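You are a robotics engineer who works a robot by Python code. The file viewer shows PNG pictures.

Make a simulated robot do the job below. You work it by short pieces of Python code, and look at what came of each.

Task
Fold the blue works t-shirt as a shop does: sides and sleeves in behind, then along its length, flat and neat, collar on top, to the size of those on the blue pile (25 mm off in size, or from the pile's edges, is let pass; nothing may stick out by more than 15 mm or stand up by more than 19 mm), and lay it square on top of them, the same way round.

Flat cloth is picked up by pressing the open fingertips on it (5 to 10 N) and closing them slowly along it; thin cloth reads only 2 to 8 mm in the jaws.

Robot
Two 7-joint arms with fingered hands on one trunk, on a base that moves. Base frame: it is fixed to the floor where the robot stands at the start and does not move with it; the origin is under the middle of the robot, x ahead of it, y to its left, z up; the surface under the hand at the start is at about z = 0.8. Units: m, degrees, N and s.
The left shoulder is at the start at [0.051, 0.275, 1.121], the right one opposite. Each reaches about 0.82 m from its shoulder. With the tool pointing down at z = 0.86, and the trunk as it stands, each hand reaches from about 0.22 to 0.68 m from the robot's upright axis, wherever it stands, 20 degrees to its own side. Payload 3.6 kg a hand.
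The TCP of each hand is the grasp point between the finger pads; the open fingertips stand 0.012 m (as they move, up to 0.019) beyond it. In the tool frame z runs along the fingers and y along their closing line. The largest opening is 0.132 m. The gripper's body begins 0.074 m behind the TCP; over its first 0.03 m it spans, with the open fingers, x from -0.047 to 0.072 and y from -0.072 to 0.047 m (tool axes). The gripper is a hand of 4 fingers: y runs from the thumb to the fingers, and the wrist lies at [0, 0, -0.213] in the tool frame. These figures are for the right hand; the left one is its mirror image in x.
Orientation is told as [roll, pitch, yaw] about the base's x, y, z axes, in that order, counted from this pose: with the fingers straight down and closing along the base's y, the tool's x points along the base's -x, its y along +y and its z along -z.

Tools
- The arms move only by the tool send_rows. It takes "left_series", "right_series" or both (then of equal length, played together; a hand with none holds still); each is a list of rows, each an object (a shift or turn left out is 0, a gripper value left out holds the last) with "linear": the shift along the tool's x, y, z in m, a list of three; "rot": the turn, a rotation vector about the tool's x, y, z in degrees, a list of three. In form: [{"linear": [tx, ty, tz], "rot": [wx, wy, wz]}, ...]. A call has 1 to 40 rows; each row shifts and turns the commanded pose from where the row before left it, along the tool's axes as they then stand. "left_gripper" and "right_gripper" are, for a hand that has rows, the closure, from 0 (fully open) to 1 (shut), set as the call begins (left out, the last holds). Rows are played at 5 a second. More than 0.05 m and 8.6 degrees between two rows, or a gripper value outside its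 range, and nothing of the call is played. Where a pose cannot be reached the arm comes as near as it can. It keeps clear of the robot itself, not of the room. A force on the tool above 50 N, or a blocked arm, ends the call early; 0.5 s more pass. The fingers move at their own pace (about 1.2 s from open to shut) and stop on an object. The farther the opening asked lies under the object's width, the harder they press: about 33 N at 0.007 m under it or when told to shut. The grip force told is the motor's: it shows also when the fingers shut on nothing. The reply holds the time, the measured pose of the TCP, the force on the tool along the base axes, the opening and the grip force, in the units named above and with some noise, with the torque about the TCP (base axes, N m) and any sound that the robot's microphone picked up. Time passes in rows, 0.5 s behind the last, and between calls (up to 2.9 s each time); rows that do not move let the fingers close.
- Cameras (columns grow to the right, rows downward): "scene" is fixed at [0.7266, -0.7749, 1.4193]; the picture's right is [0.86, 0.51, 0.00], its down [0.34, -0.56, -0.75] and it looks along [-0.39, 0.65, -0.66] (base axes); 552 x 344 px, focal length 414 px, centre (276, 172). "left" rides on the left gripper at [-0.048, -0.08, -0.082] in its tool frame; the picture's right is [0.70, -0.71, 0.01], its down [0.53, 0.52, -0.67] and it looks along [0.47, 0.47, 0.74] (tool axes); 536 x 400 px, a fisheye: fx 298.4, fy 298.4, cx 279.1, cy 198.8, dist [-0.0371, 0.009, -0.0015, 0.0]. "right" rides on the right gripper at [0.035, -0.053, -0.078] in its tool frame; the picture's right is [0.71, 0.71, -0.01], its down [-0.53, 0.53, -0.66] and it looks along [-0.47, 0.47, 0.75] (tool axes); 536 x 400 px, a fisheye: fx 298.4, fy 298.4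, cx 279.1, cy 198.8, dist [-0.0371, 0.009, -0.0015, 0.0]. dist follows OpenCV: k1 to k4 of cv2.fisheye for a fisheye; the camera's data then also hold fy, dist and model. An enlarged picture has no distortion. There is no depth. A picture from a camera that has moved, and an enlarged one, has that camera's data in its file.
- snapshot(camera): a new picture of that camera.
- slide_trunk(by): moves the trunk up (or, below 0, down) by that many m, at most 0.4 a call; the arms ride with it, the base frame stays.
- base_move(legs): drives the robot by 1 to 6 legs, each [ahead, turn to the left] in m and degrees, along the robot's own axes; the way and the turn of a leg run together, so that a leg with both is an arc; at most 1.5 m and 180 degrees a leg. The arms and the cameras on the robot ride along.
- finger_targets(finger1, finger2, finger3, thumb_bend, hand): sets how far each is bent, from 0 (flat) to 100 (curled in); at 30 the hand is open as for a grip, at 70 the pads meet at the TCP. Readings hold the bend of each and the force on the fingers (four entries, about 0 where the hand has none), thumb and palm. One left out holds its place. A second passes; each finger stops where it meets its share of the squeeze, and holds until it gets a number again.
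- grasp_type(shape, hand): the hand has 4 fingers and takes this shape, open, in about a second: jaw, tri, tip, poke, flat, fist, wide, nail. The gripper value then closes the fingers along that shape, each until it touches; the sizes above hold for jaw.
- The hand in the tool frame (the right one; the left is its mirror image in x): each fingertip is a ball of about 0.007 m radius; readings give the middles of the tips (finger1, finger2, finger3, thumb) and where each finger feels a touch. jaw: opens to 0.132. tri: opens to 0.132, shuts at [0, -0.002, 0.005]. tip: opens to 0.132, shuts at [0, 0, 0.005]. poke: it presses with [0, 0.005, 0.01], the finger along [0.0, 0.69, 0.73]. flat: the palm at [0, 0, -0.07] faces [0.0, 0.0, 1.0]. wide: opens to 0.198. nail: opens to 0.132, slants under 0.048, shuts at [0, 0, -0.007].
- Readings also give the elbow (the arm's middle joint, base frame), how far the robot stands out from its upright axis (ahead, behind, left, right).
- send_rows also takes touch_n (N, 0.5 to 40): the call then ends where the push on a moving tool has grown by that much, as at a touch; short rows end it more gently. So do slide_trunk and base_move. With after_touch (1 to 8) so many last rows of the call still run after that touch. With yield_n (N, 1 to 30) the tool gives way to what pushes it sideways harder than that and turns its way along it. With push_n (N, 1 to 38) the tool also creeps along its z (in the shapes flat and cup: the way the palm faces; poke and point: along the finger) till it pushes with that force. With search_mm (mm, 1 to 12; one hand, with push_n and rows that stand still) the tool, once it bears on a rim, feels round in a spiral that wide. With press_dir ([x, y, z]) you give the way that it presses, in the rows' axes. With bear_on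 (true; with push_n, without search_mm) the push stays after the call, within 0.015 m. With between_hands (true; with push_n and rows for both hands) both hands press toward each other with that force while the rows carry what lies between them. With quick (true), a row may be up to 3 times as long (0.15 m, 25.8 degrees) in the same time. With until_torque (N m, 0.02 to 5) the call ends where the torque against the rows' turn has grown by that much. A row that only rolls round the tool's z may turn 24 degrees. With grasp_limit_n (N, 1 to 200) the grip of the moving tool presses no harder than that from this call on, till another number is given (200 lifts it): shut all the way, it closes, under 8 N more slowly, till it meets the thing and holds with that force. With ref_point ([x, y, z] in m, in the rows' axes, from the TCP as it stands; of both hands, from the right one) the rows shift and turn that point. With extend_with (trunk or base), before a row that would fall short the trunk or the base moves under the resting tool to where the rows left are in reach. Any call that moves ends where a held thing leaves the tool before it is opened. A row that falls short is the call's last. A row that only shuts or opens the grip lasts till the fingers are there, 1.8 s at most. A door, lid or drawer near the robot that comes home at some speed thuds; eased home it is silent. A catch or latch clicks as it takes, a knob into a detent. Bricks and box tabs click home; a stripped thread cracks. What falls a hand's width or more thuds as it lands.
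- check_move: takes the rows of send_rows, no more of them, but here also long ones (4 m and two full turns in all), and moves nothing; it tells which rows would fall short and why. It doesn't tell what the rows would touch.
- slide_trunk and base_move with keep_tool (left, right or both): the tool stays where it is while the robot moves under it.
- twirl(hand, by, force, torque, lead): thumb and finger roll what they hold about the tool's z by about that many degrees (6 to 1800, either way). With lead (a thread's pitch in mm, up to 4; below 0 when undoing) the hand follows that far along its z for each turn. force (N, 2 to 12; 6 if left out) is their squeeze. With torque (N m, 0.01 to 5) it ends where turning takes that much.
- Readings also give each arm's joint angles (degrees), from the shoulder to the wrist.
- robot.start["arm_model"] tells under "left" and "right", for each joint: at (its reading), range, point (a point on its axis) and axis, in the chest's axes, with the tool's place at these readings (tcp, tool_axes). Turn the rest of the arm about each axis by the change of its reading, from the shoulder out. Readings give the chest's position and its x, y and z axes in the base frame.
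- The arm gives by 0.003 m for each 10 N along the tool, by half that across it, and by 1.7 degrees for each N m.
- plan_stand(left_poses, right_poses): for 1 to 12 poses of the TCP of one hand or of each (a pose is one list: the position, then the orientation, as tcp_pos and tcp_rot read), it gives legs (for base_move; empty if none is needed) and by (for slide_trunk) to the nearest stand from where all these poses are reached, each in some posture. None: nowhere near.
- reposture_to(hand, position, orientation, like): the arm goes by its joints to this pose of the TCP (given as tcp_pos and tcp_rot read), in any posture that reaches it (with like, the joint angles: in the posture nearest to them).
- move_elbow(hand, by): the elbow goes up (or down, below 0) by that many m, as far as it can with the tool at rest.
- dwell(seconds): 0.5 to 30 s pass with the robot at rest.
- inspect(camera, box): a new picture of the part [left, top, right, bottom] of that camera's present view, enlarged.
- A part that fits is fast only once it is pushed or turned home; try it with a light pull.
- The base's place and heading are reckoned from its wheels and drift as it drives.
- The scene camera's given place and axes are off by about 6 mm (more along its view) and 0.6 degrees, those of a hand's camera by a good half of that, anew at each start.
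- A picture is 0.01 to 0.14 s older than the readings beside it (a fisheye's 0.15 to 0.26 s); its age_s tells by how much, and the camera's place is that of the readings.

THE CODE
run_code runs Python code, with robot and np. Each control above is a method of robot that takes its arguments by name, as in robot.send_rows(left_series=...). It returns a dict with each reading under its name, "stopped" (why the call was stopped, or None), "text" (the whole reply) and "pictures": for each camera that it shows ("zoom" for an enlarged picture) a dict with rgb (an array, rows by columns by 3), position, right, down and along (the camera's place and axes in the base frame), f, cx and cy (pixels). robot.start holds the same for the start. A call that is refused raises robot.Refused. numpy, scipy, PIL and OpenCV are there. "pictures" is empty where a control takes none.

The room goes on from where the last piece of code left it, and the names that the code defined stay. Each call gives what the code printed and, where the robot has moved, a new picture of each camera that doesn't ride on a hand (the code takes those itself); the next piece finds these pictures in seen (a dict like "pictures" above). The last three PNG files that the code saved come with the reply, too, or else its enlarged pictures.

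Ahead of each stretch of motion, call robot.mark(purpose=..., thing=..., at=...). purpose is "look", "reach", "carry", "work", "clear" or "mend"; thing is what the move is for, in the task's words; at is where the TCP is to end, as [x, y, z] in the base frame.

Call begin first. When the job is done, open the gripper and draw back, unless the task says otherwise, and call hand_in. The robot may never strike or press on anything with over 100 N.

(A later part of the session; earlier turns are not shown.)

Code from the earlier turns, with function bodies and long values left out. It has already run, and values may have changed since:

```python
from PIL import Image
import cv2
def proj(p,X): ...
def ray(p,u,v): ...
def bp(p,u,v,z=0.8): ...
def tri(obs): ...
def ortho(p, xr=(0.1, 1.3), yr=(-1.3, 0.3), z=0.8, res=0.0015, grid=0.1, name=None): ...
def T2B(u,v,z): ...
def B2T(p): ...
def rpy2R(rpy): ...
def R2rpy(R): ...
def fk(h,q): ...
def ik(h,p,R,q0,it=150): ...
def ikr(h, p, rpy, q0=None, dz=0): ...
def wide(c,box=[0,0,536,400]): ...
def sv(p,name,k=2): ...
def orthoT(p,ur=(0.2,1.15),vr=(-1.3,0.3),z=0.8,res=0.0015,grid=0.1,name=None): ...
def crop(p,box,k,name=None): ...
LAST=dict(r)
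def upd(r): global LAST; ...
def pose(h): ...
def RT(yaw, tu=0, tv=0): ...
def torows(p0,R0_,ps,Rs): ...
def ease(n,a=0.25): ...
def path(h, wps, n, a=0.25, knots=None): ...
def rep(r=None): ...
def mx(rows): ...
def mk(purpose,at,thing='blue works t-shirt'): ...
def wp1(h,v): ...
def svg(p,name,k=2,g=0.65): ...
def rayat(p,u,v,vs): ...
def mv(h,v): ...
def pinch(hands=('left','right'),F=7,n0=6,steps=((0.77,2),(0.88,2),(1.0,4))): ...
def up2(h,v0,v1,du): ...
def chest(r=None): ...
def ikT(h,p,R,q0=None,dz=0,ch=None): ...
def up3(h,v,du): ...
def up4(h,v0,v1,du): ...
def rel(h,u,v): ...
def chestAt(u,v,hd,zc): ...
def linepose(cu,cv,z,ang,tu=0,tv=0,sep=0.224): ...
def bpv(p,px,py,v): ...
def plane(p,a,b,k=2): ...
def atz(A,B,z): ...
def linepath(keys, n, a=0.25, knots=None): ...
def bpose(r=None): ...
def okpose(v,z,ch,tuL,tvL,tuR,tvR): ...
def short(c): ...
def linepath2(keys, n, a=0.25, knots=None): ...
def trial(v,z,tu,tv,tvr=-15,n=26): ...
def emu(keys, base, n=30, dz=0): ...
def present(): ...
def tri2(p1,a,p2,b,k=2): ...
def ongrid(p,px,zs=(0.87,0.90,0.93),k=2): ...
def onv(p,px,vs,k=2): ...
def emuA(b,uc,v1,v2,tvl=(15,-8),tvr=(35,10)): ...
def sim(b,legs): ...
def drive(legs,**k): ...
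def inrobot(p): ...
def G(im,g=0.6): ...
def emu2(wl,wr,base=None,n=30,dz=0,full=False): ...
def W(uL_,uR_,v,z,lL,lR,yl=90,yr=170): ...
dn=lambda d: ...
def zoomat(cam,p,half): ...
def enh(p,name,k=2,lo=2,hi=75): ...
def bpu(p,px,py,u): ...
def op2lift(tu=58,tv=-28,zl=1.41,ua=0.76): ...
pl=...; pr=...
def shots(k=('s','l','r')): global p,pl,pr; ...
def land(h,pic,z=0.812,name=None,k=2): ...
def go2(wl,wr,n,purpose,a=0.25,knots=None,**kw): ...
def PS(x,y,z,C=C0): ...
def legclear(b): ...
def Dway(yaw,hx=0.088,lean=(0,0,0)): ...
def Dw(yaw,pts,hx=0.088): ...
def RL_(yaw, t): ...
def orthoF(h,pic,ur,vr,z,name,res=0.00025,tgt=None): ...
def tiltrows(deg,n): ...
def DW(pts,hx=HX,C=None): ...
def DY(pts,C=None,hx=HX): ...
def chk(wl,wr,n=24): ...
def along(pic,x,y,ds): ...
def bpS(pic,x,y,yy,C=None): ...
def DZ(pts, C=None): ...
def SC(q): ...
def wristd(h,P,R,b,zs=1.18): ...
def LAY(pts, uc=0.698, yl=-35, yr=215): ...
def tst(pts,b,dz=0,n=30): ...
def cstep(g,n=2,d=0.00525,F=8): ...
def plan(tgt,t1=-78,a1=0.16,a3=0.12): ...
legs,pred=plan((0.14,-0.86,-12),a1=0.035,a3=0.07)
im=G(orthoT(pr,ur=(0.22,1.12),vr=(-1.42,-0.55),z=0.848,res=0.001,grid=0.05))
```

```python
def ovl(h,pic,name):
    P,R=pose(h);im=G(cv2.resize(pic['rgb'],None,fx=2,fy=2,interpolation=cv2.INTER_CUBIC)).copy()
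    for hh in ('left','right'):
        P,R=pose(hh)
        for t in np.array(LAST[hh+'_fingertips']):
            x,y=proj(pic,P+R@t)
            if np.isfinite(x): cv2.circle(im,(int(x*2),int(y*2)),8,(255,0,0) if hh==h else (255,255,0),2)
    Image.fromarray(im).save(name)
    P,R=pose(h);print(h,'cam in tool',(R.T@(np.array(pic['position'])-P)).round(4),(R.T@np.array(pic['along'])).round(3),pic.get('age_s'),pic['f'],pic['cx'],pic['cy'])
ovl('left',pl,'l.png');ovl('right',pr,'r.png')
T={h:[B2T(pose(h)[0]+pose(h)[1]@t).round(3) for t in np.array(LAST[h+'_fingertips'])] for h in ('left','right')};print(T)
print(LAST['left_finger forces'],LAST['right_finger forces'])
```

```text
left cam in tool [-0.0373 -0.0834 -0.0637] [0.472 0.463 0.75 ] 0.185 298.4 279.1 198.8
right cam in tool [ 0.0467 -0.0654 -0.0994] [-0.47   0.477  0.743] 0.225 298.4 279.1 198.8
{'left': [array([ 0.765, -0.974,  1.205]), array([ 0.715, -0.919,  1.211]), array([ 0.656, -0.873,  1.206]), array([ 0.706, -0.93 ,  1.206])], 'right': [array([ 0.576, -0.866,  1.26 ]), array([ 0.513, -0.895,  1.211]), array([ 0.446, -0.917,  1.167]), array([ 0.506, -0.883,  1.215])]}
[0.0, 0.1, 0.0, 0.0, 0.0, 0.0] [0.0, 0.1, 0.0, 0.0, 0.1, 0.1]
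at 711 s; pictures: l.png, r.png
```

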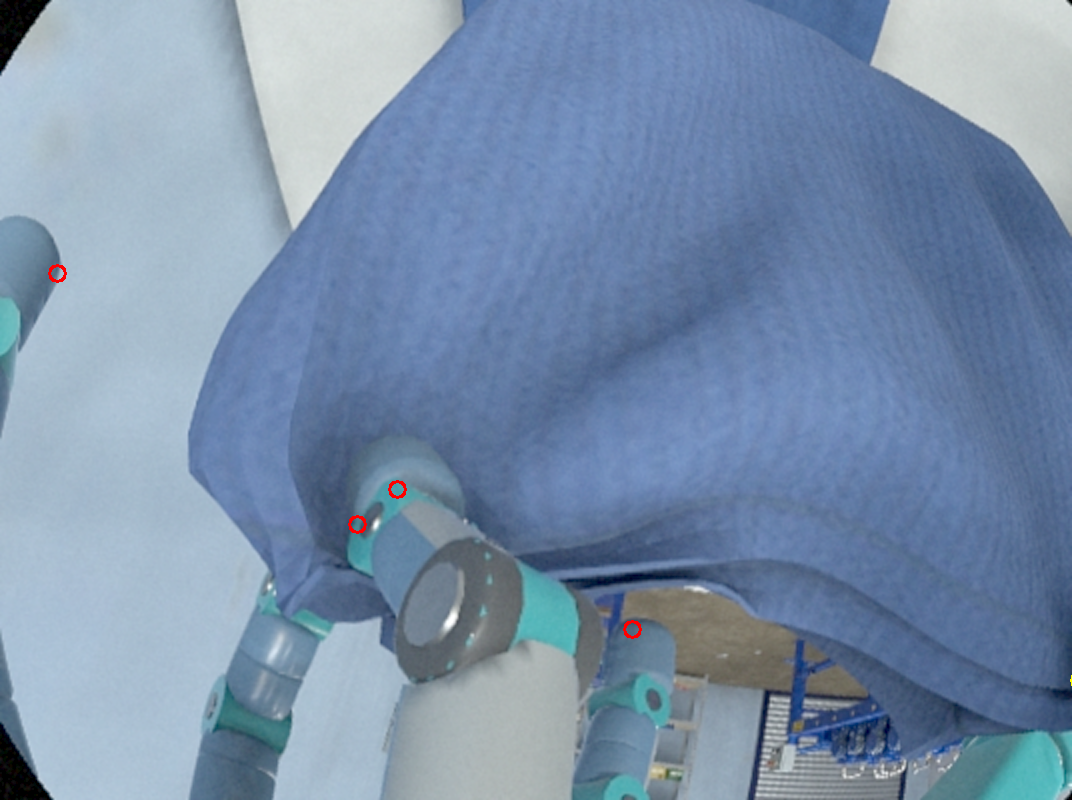

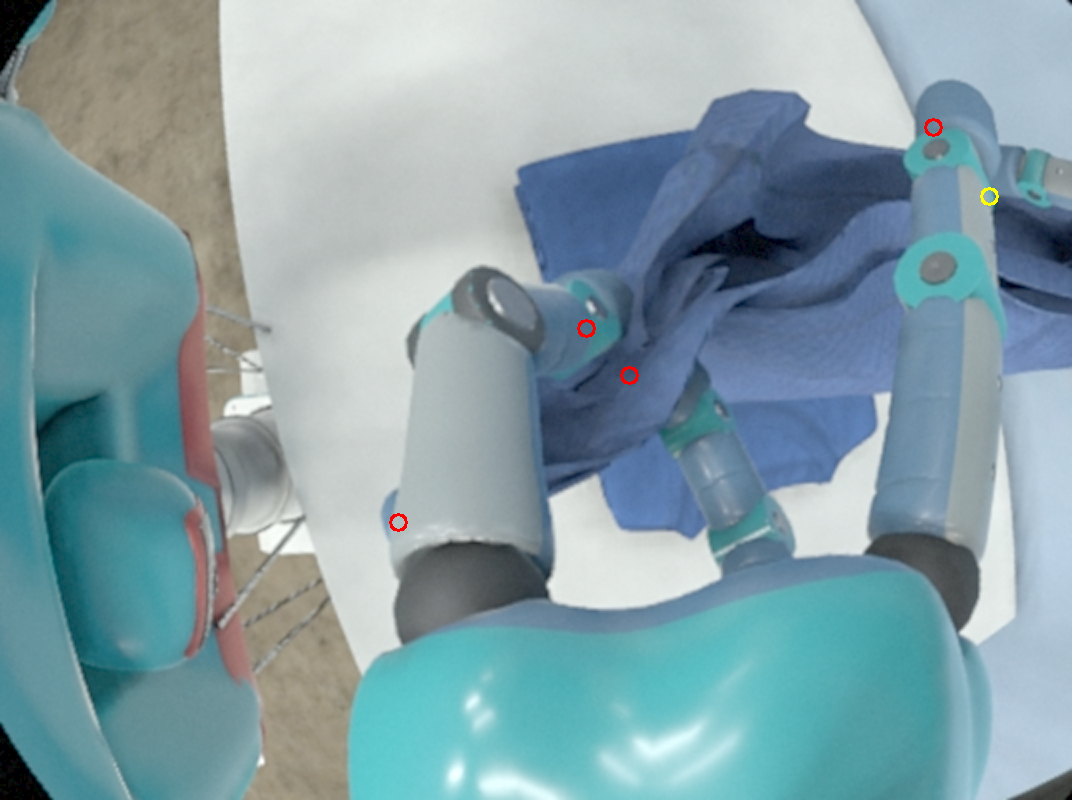

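```python
def LAY(pts,um=0.695,hs=0.101,yl=-35,yr=215):
    return ([((um+hs,v-0.001,z),RT(yl,l[1],l[0])) for v,z,l,r in pts],[((um-hs,v+0.001,z+0.003),RT(yr,r[1],r[0])) for v,z,l,r in pts])
ptsA=[(-0.70,1.185,(16,11),(48,15)),(-0.705,1.155,(16,11),(48,15)),(-0.78,1.08,(16,13),(46,15)),(-0.87,0.99,(15,17),(44,14))]
wl,wr=LAY(ptsA)
c=short(robot.check_move(left_series=path('left',wl,36,a=0.01,knots=[0,.4,.5,.75,1]),right_series=path('right',wr,36,a=0.01,knots=[0,.4,.5,.75,1])));print(c)
if c=='OK':
    go2(wl[:1],wr[:1],16,'carry',a=0.4)
    shots(('s','l','r'))
```

```text
OK
16 [(0.025, 1.0), (0.022, 1.3)] OK
t 714.7 stopped None
left [ 0.7944 -0.7006  1.1837] rot [19.4, 0.1, -40.5] F [ 0.2 -0.6 -1. ] open 0.0141 grip 32.7 q [112.  47. -88.  55. -87. 104. -85.]
right [ 0.5924 -0.6985  1.1895] rot [-34.0, 38.9, -157.5] F [ 0.4 -0.2 -0.6] open 0.0133 grip 32.8 q [103.   3. -51.  65. -88.  61. -60.]
at 715 s; pictures: scene, s.png, l.png, r.png
```

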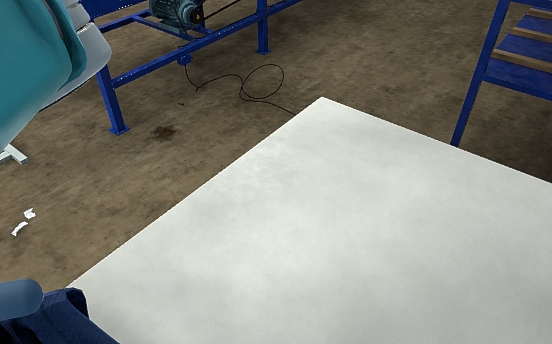

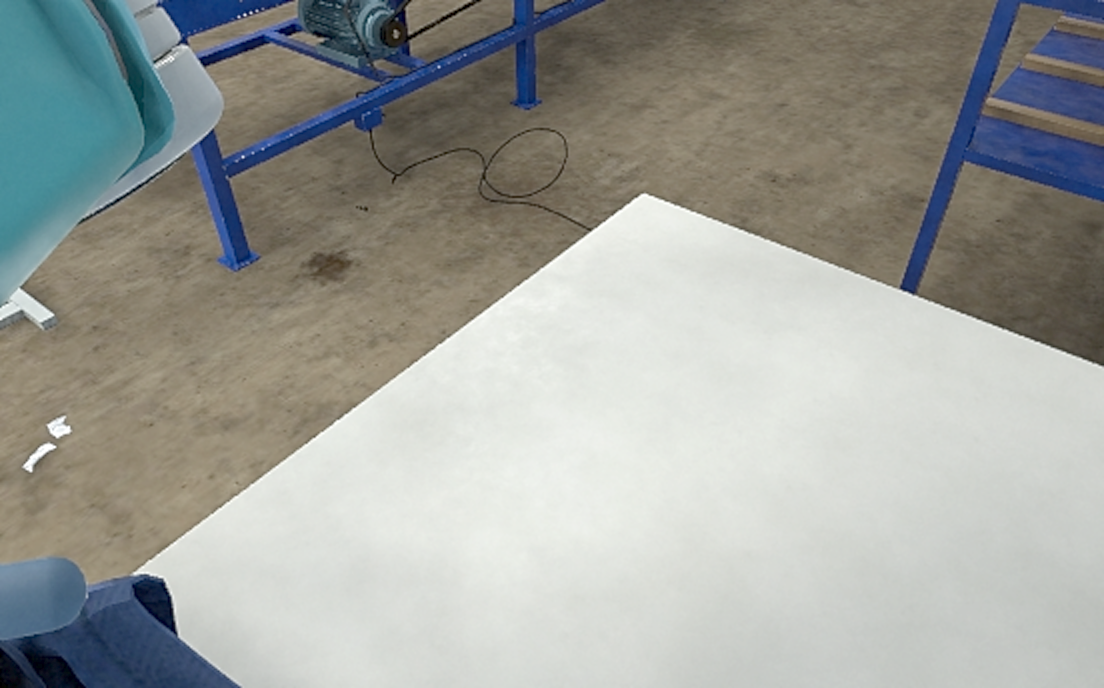

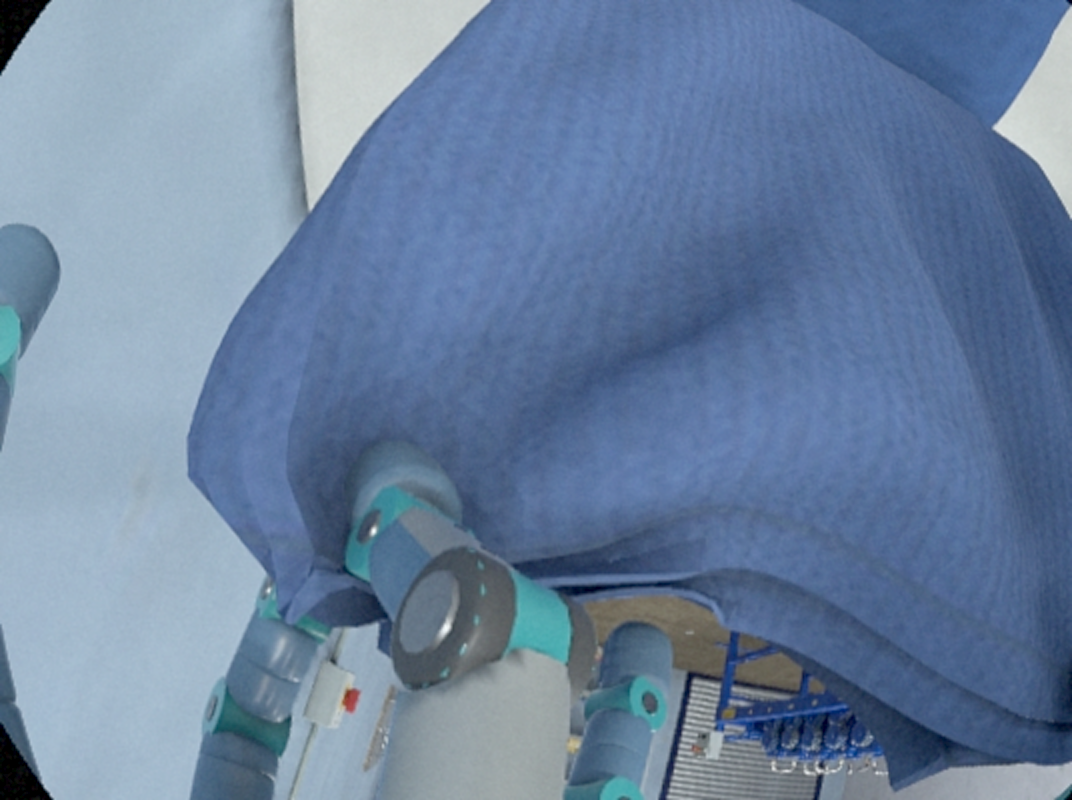

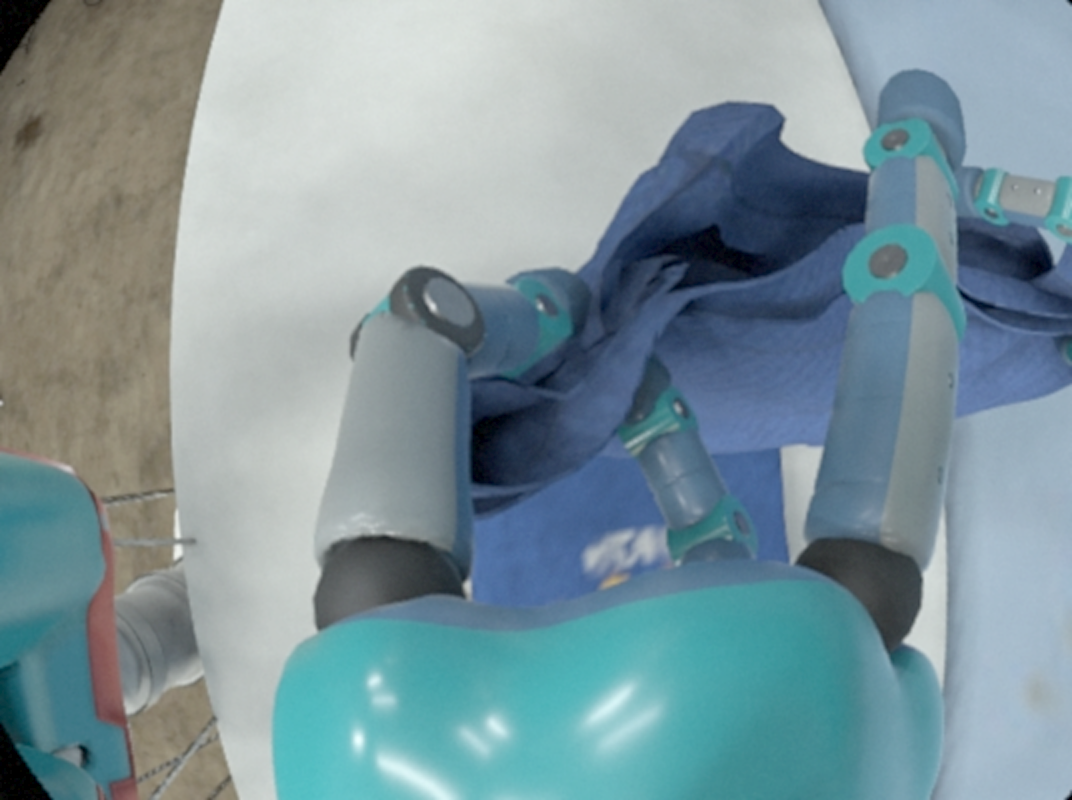

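```python
for vv in (-0.70,-0.715,-0.73): print(vv,[np.round(bpv(pl,x/2,y/2,vv),3) for x,y in [(805,2),(900,68),(1000,135),(1035,162)]])
wl,wr=LAY([(-0.703,1.157,(16,11),(48,15)),(-0.745,1.128,(16,12),(47,15)),(-0.80,1.078,(16,14),(46,15)),(-0.85,1.028,(15,16),(45,14))])
if go2(wl,wr,16,'carry'):
    shots(('l','r'))
    im=G(orthoT(pr,ur=(0.45,0.95),vr=(-1.1,-0.6),z=0.86,res=0.0006,grid=0.05));Image.fromarray(im).save('o3.png')
```

```text
-0.7 [array([ 0.673, -0.7  ,  0.716]), array([ 0.602, -0.7  ,  0.785]), array([ 0.51 , -0.7  ,  0.803]), array([ 0.473, -0.7  ,  0.81 ])]
-0.715 [array([ 0.687, -0.715,  0.787]), array([ 0.626, -0.715,  0.846]), array([ 0.547, -0.715,  0.862]), array([ 0.515, -0.715,  0.867])]
-0.73 [array([ 0.701, -0.73 ,  0.858]), array([ 0.65 , -0.73 ,  0.907]), array([ 0.584, -0.73 ,  0.92 ]), array([ 0.557, -0.73 ,  0.925])]
16 [(0.021, 0.6), (0.021, 0.4)] OK
t 718.7 stopped None
left [ 0.7961 -0.8531  1.0291] rot [21.1, -4.9, -41.1] F [-0.3 -0.2 -1.1] open 0.0141 grip 32.8 q [102.  27. -89.  52. -92.  90. -66.]
right [ 0.5942 -0.8479  1.0297] rot [-32.1, 35.9, -157.3] F [ 0.5 -0.  -0.1] open 0.0133 grip 32.6 q [ 78.  24. -60.  94. -94.  56. -61.]
at 719 s; pictures: scene, l.png, r.png, o3.png
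```

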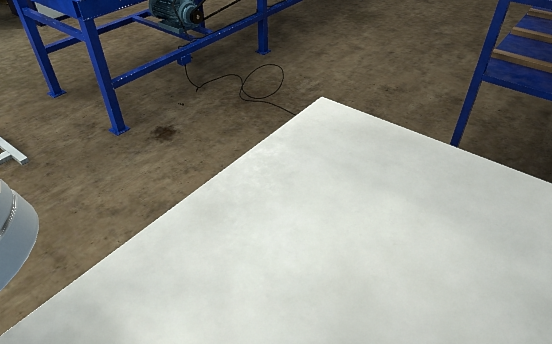

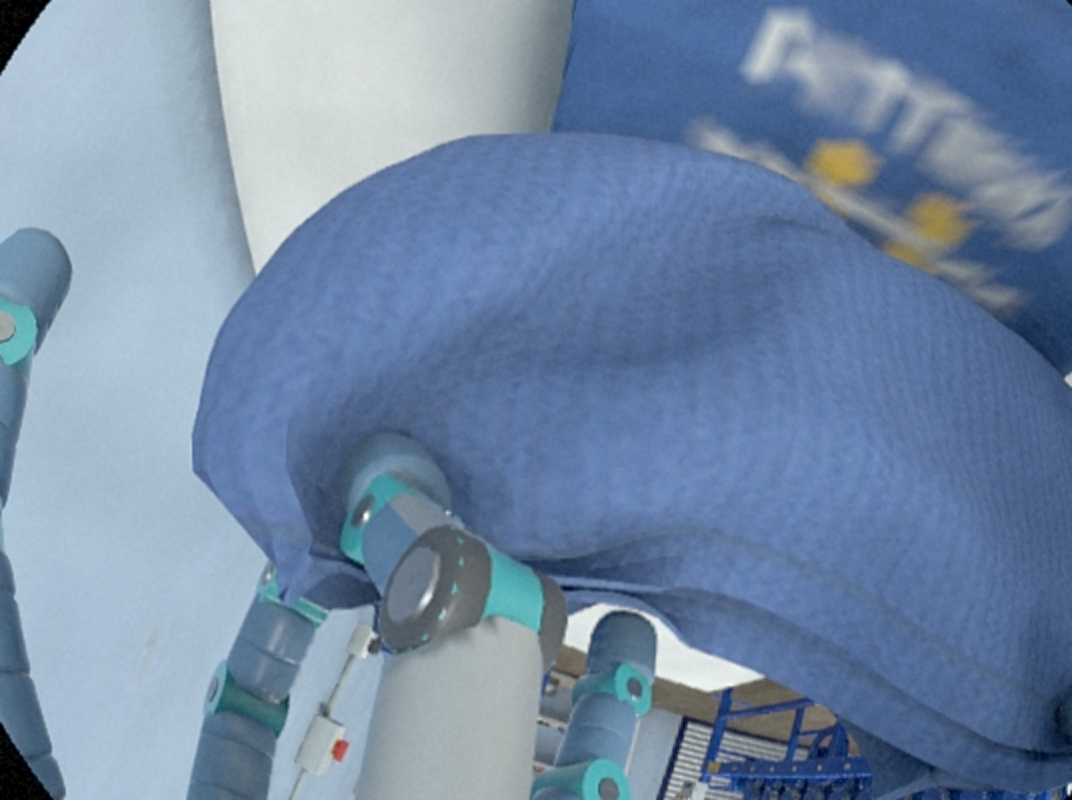

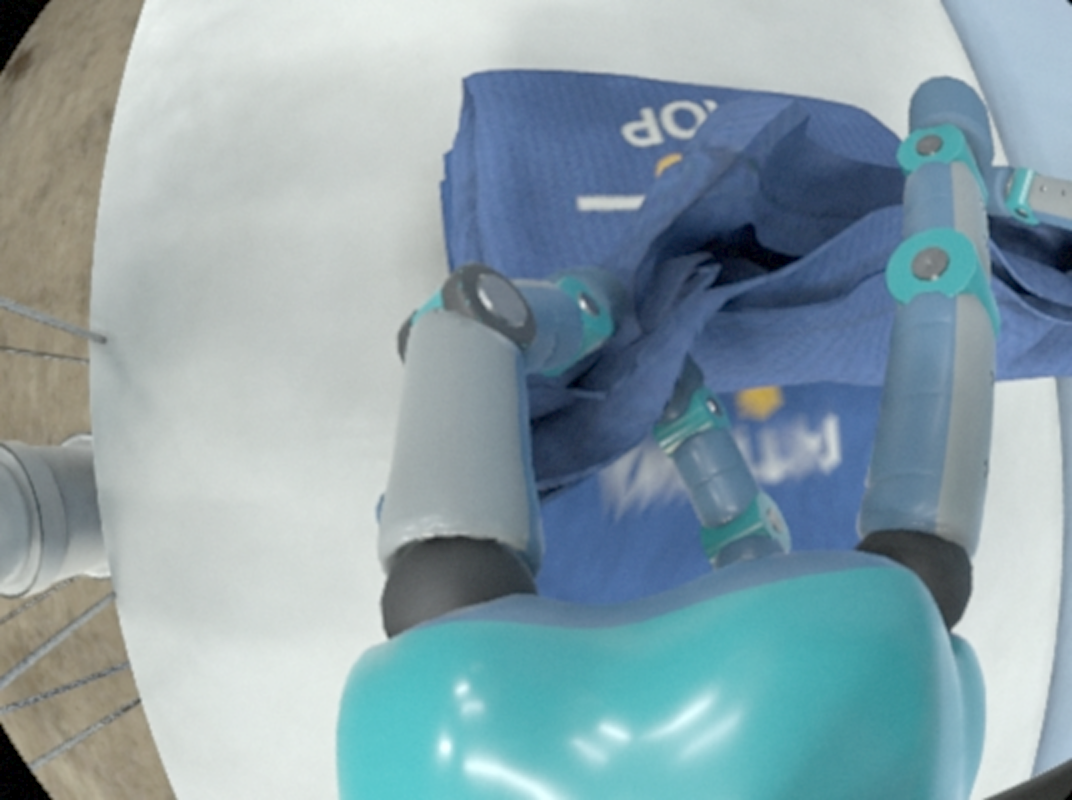

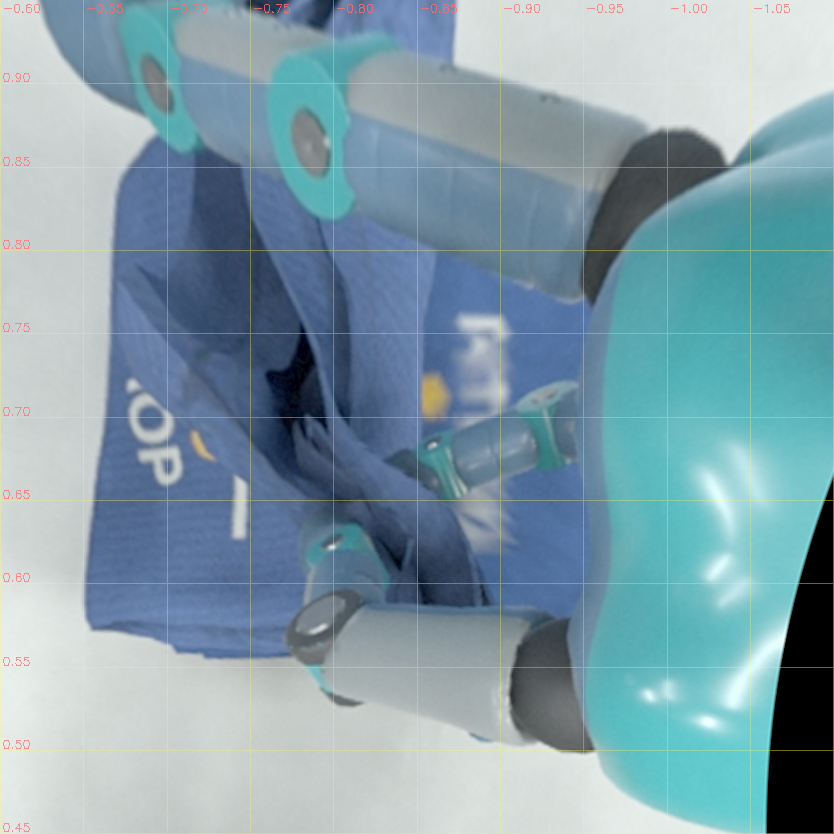

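```python
zr=wide('right',[190,10,470,190]);svg(zr,'zr.png',k=2,g=0.6)
print(B2T(np.array(pr['position'])).round(3))
for z in (0.85,0.865,0.88): print(z,[B2T(bp(pr,x/2,y/2,z)).round(3)[:2] for x,y in [(466,77),(600,73),(720,90),(855,107),(900,140),(455,150),(443,182),(447,260)]])
```

```text
[ 0.567 -0.861  1.154]
0.85 [array([ 0.575, -0.648]), array([ 0.657, -0.65 ]), array([ 0.734, -0.662]), array([ 0.844, -0.665]), array([ 0.879, -0.689]), array([ 0.565, -0.699]), array([ 0.557, -0.719]), array([ 0.556, -0.765])]
0.865 [array([ 0.575, -0.658]), array([ 0.652, -0.66 ]), array([ 0.726, -0.671]), array([ 0.83 , -0.675]), array([ 0.864, -0.697]), array([ 0.565, -0.707]), array([ 0.558, -0.726]), array([ 0.556, -0.77 ])]
0.88 [array([ 0.574, -0.669]), array([ 0.648, -0.671]), array([ 0.718, -0.681]), array([ 0.816, -0.684]), array([ 0.848, -0.706]), array([ 0.565, -0.715]), array([ 0.558, -0.733]), array([ 0.557, -0.774])]
at 719 s; pictures: zr.png
```

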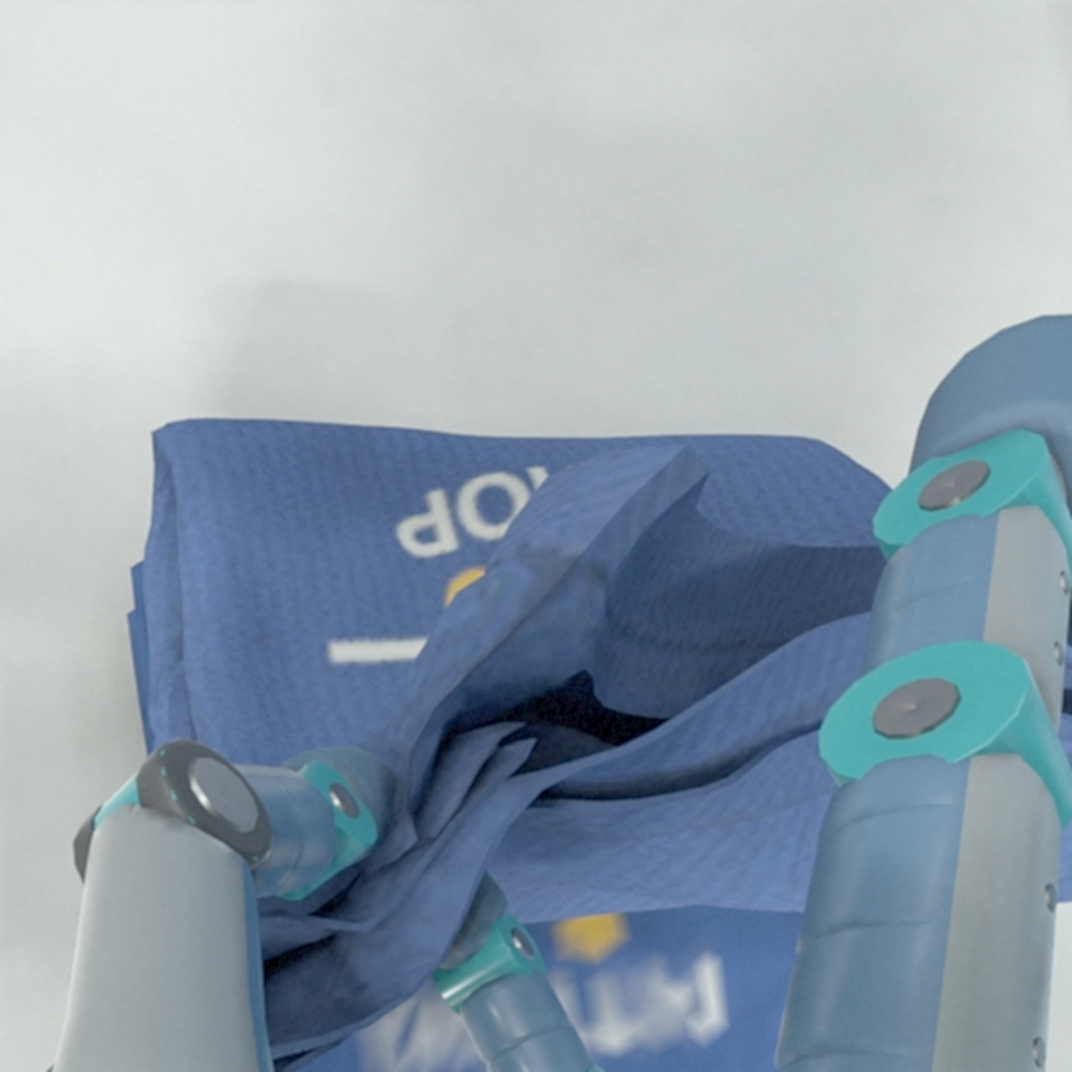

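```python
ptsB=[(-0.85,1.028,(15,16),(45,14)),(-0.91,1.0,(18,17),(43,13)),(-0.955,0.935,(22,17),(41,12)),(-0.985,0.882,(26,16),(38,10)),(-1.06,0.885,(8,16),(20,10))]
def tst2(pts,b,n=30):
    wl,wr=LAY(pts,um=0.69)
    print(b,np.round([wristd('left',*w,b) for w in wl],3),np.round([wristd('right',*w,b) for w in wr],3))
    print('   ',emu2(wl,wr,base=np.array(b),n=n,full=True))
for t in (-17,-21,-25):
    b=tuple(float(x) for x in sim(bpose(),[[0,t]])[0]);tst2(ptsB,b)
```

```text
(0.161, -0.88, -28.7) [0.467 0.503 0.546 0.589 0.589] [0.5   0.489 0.491 0.503 0.489]
    OK
(0.164, -0.878, -32.7) [0.446 0.483 0.526 0.569 0.57 ] [0.512 0.502 0.505 0.518 0.504]
    OK
(0.168, -0.876, -36.7) [0.425 0.462 0.505 0.549 0.549] [0.523 0.515 0.518 0.531 0.518]
    OK
at 719 s; pictures: scene
```

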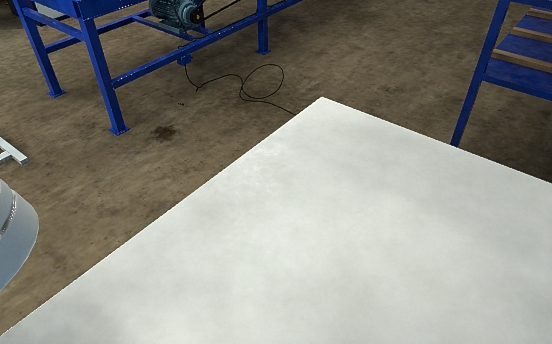

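```python
mk('carry',(0.796,-0.853,1.029))
drive([[0,-25]],keep_tool='both');rep()
wl,wr=LAY([(-0.905,1.005,(18,17),(43,13))],um=0.688)
if go2(wl,wr,8,'carry'):
    shots(('l','r'))
    im=G(orthoT(pr,ur=(0.45,0.95),vr=(-1.1,-0.6),z=0.865,res=0.0006,grid=0.05));Image.fromarray(im).save('o3.png')
```

```text
722.7 None (np.float64(0.159), np.float64(-0.869), np.float64(-31.5)) 0.0141 0.0133
t 722.7 stopped None
left [ 0.7944 -0.8547  1.0287] rot [21.1, -4.7, -41.3] F [-0.4 -0.1 -0.7] open 0.0141 grip 33.2 q [ 99.  61. -93.  89. -91.  92. -46.]
right [ 0.5922 -0.8495  1.0297] rot [-31.7, 36.2, -157.5] F [ 0.5 -0.4 -0.5] open 0.0133 grip 33.0 q [ 85.   2. -59.  73. -85.  60. -83.]
8 [(0.009, 0.6), (0.01, 0.4)] OK
t 725.3 stopped None
left [ 0.789  -0.9061  1.0048] rot [24.3, -4.0, -40.2] F [ 0.1  0.1 -0.6] open 0.0141 grip 33.2 q [ 98.  49. -94.  80. -92.  93. -42.]
right [ 0.5877 -0.9039  1.0077] rot [-30.5, 34.6, -156.8] F [ 0.5 -0.1 -0.3] open 0.0133 grip 32.8 q [ 80.   9. -59.  77. -84.  62. -86.]
at 726 s; pictures: scene, l.png, r.png, o3.png
```

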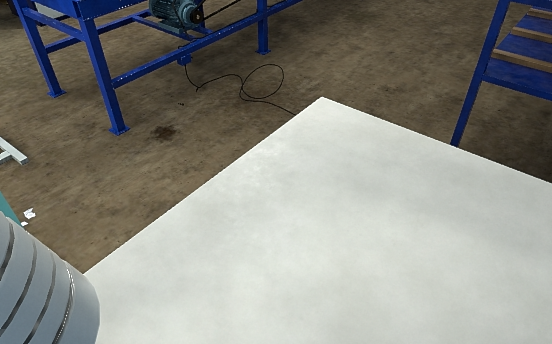

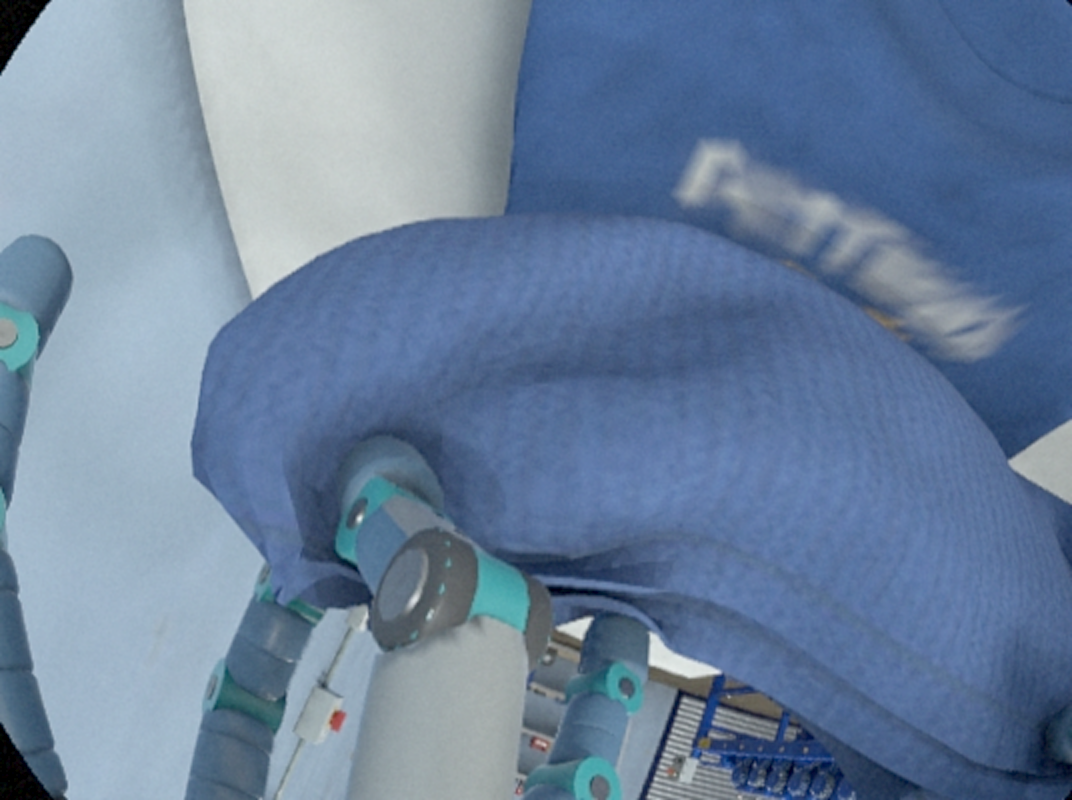

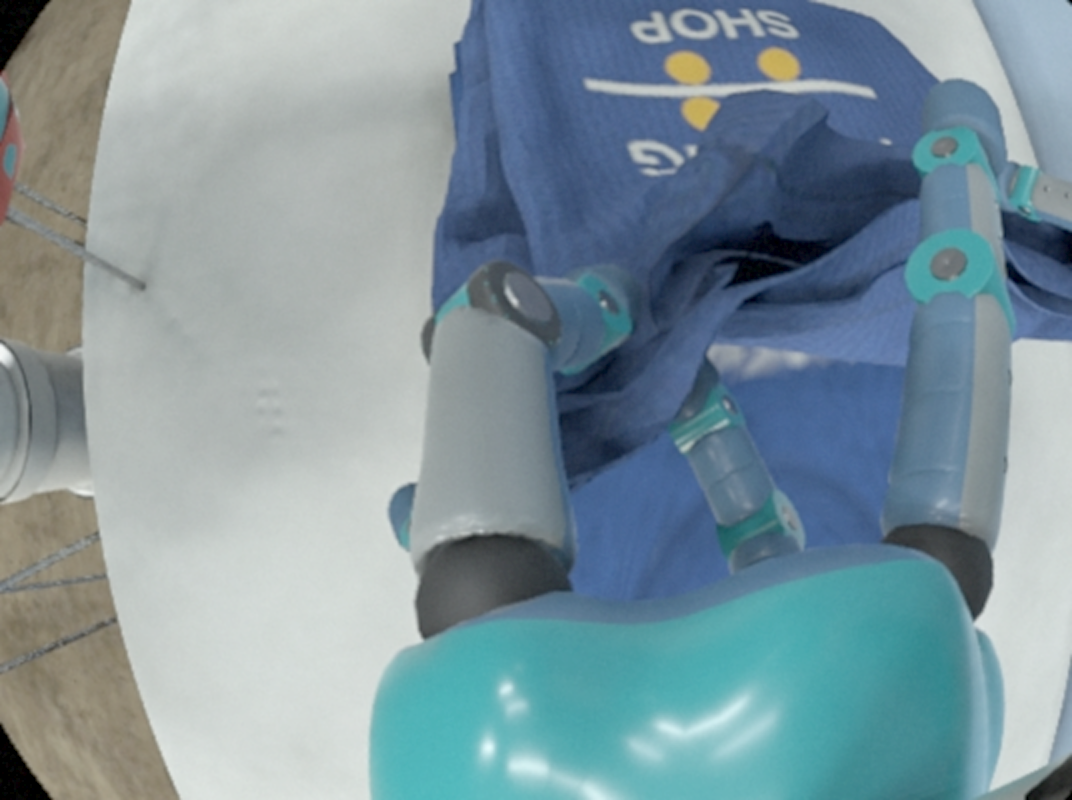

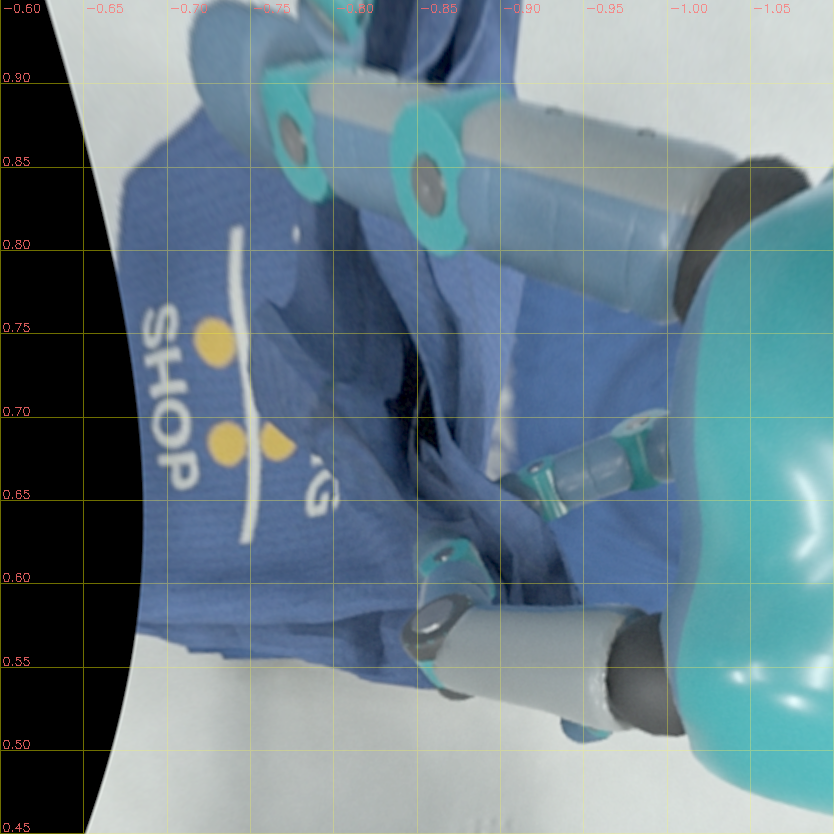

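```python
wl,wr=LAY([(-0.96,0.955,(22,16),(42,12)),(-0.988,0.905,(26,15),(40,10))],um=0.694)
if go2(wl,wr,12,'carry'):
    shots(('l','r'))
    im=G(orthoT(pr,ur=(0.45,0.95),vr=(-1.1,-0.6),z=0.865,res=0.0006,grid=0.05));Image.fromarray(im).save('o3.png')
```

```text
12 [(0.015, 1.1), (0.015, 0.7)] OK
t 728.5 stopped None
left [ 0.7944 -0.989   0.906 ] rot [29.5, 1.9, -38.7] F [ 0.   0.5 -0.8] open 0.0141 grip 33.0 q [ 90.  17. -97.  35. -94.  93. -56.]
right [ 0.5932 -0.9867  0.9076] rot [-28.8, 30.2, -156.4] F [0.5 0.2 0.3] open 0.0133 grip 33.2 q [  72.   13.  -63.   71.  -83.   64. -100.]
at 729 s; pictures: scene, l.png, r.png, o3.png
```

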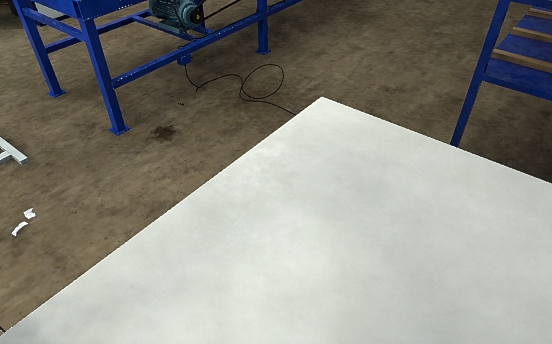

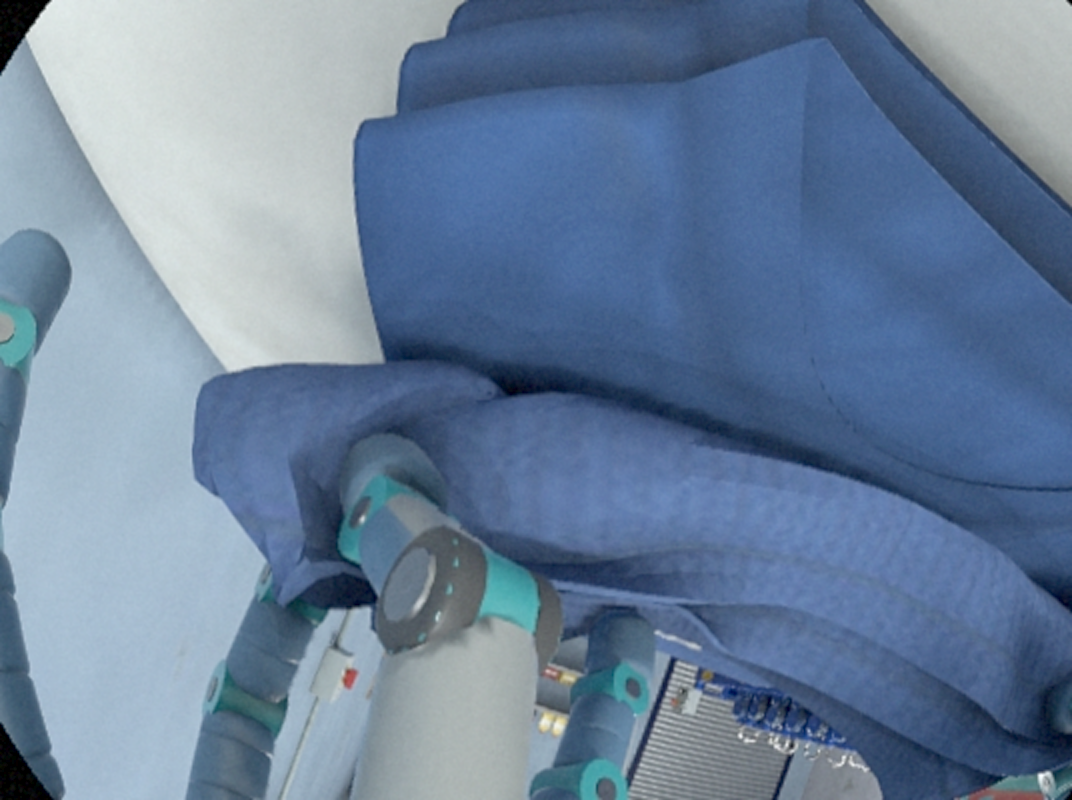

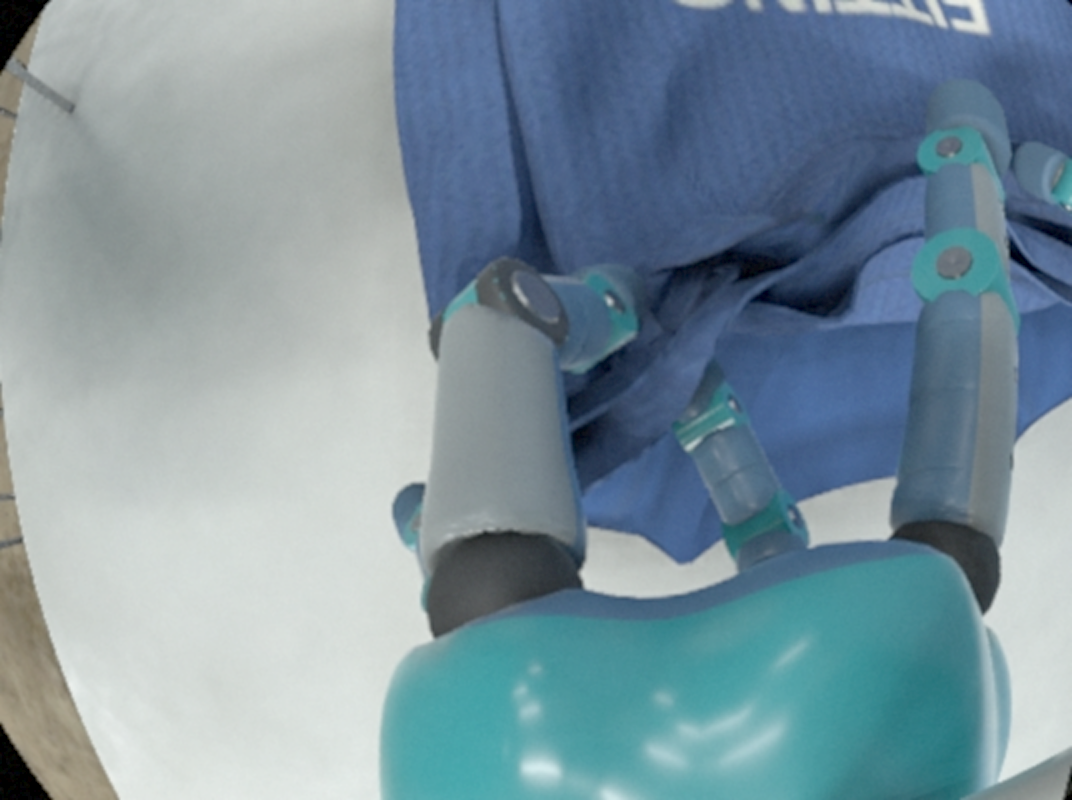

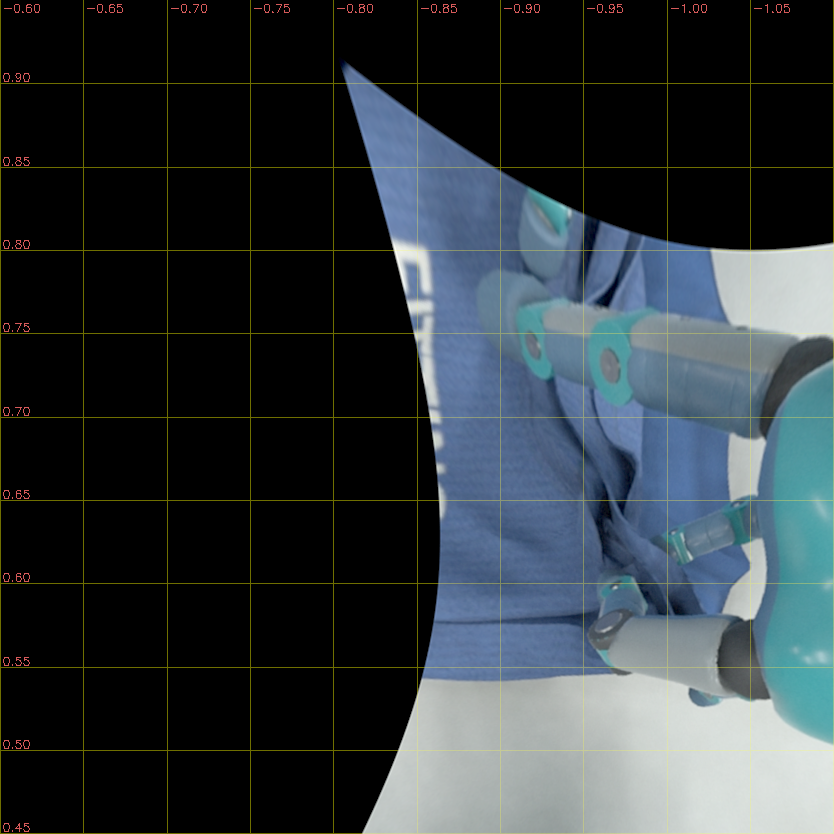

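```python
for z in (0.845,0.85): print(z,[B2T(bp(pl,x/2,y/2,z)).round(3)[:2] for x,y in [(360,122),(822,40),(385,355)]],B2T(bp(pr,685/2,563/2,z)).round(3))
wl,wr=LAY([(-0.995,0.886,(24,13),(36,7))],um=0.694,yl=3,yr=177)
if go2(wl,wr,9,'carry'):
    shots(('l','r'))
    print({h:[B2T(pose(h)[0]+pose(h)[1]@t).round(3).tolist() for t in np.array(LAST[h+'_fingertips'])] for h in ('left','right')})
```

```text
0.845 [array([ 0.824, -1.024]), array([ 0.754, -1.071]), array([ 0.831, -0.913])] [ 0.616 -1.057  0.845]
0.85 [array([ 0.821, -1.029]), array([ 0.755, -1.073]), array([ 0.826, -0.925])] [ 0.614 -1.056  0.85 ]
9 [(0.003, 5.6), (0.003, 5.9)] OK
t 731.1 stopped None
left [ 0.7948 -0.9959  0.8874] rot [23.7, -14.0, -4.0] F [0.2 1.5 2.4] open 0.0141 grip 33.7 q [ 88.  12. -96.  24. -93.  92. -23.]
right [ 0.5928 -0.9938  0.8895] rot [-36.4, 5.2, 170.7] F [ 0.4 -0.2  0.3] open 0.0133 grip 32.9 q [ 74.  12. -66.  67. -82.  65. -62.]
{'left': [[0.868, -0.99, 0.901], [0.794, -0.989, 0.889], [0.722, -0.997, 0.866], [0.797, -1.002, 0.883]], 'right': [[0.676, -0.997, 0.897], [0.592, -0.998, 0.886], [0.51, -0.991, 0.882], [0.593, -0.984, 0.893]]}
at 731 s; pictures: scene, l.png, r.png
```

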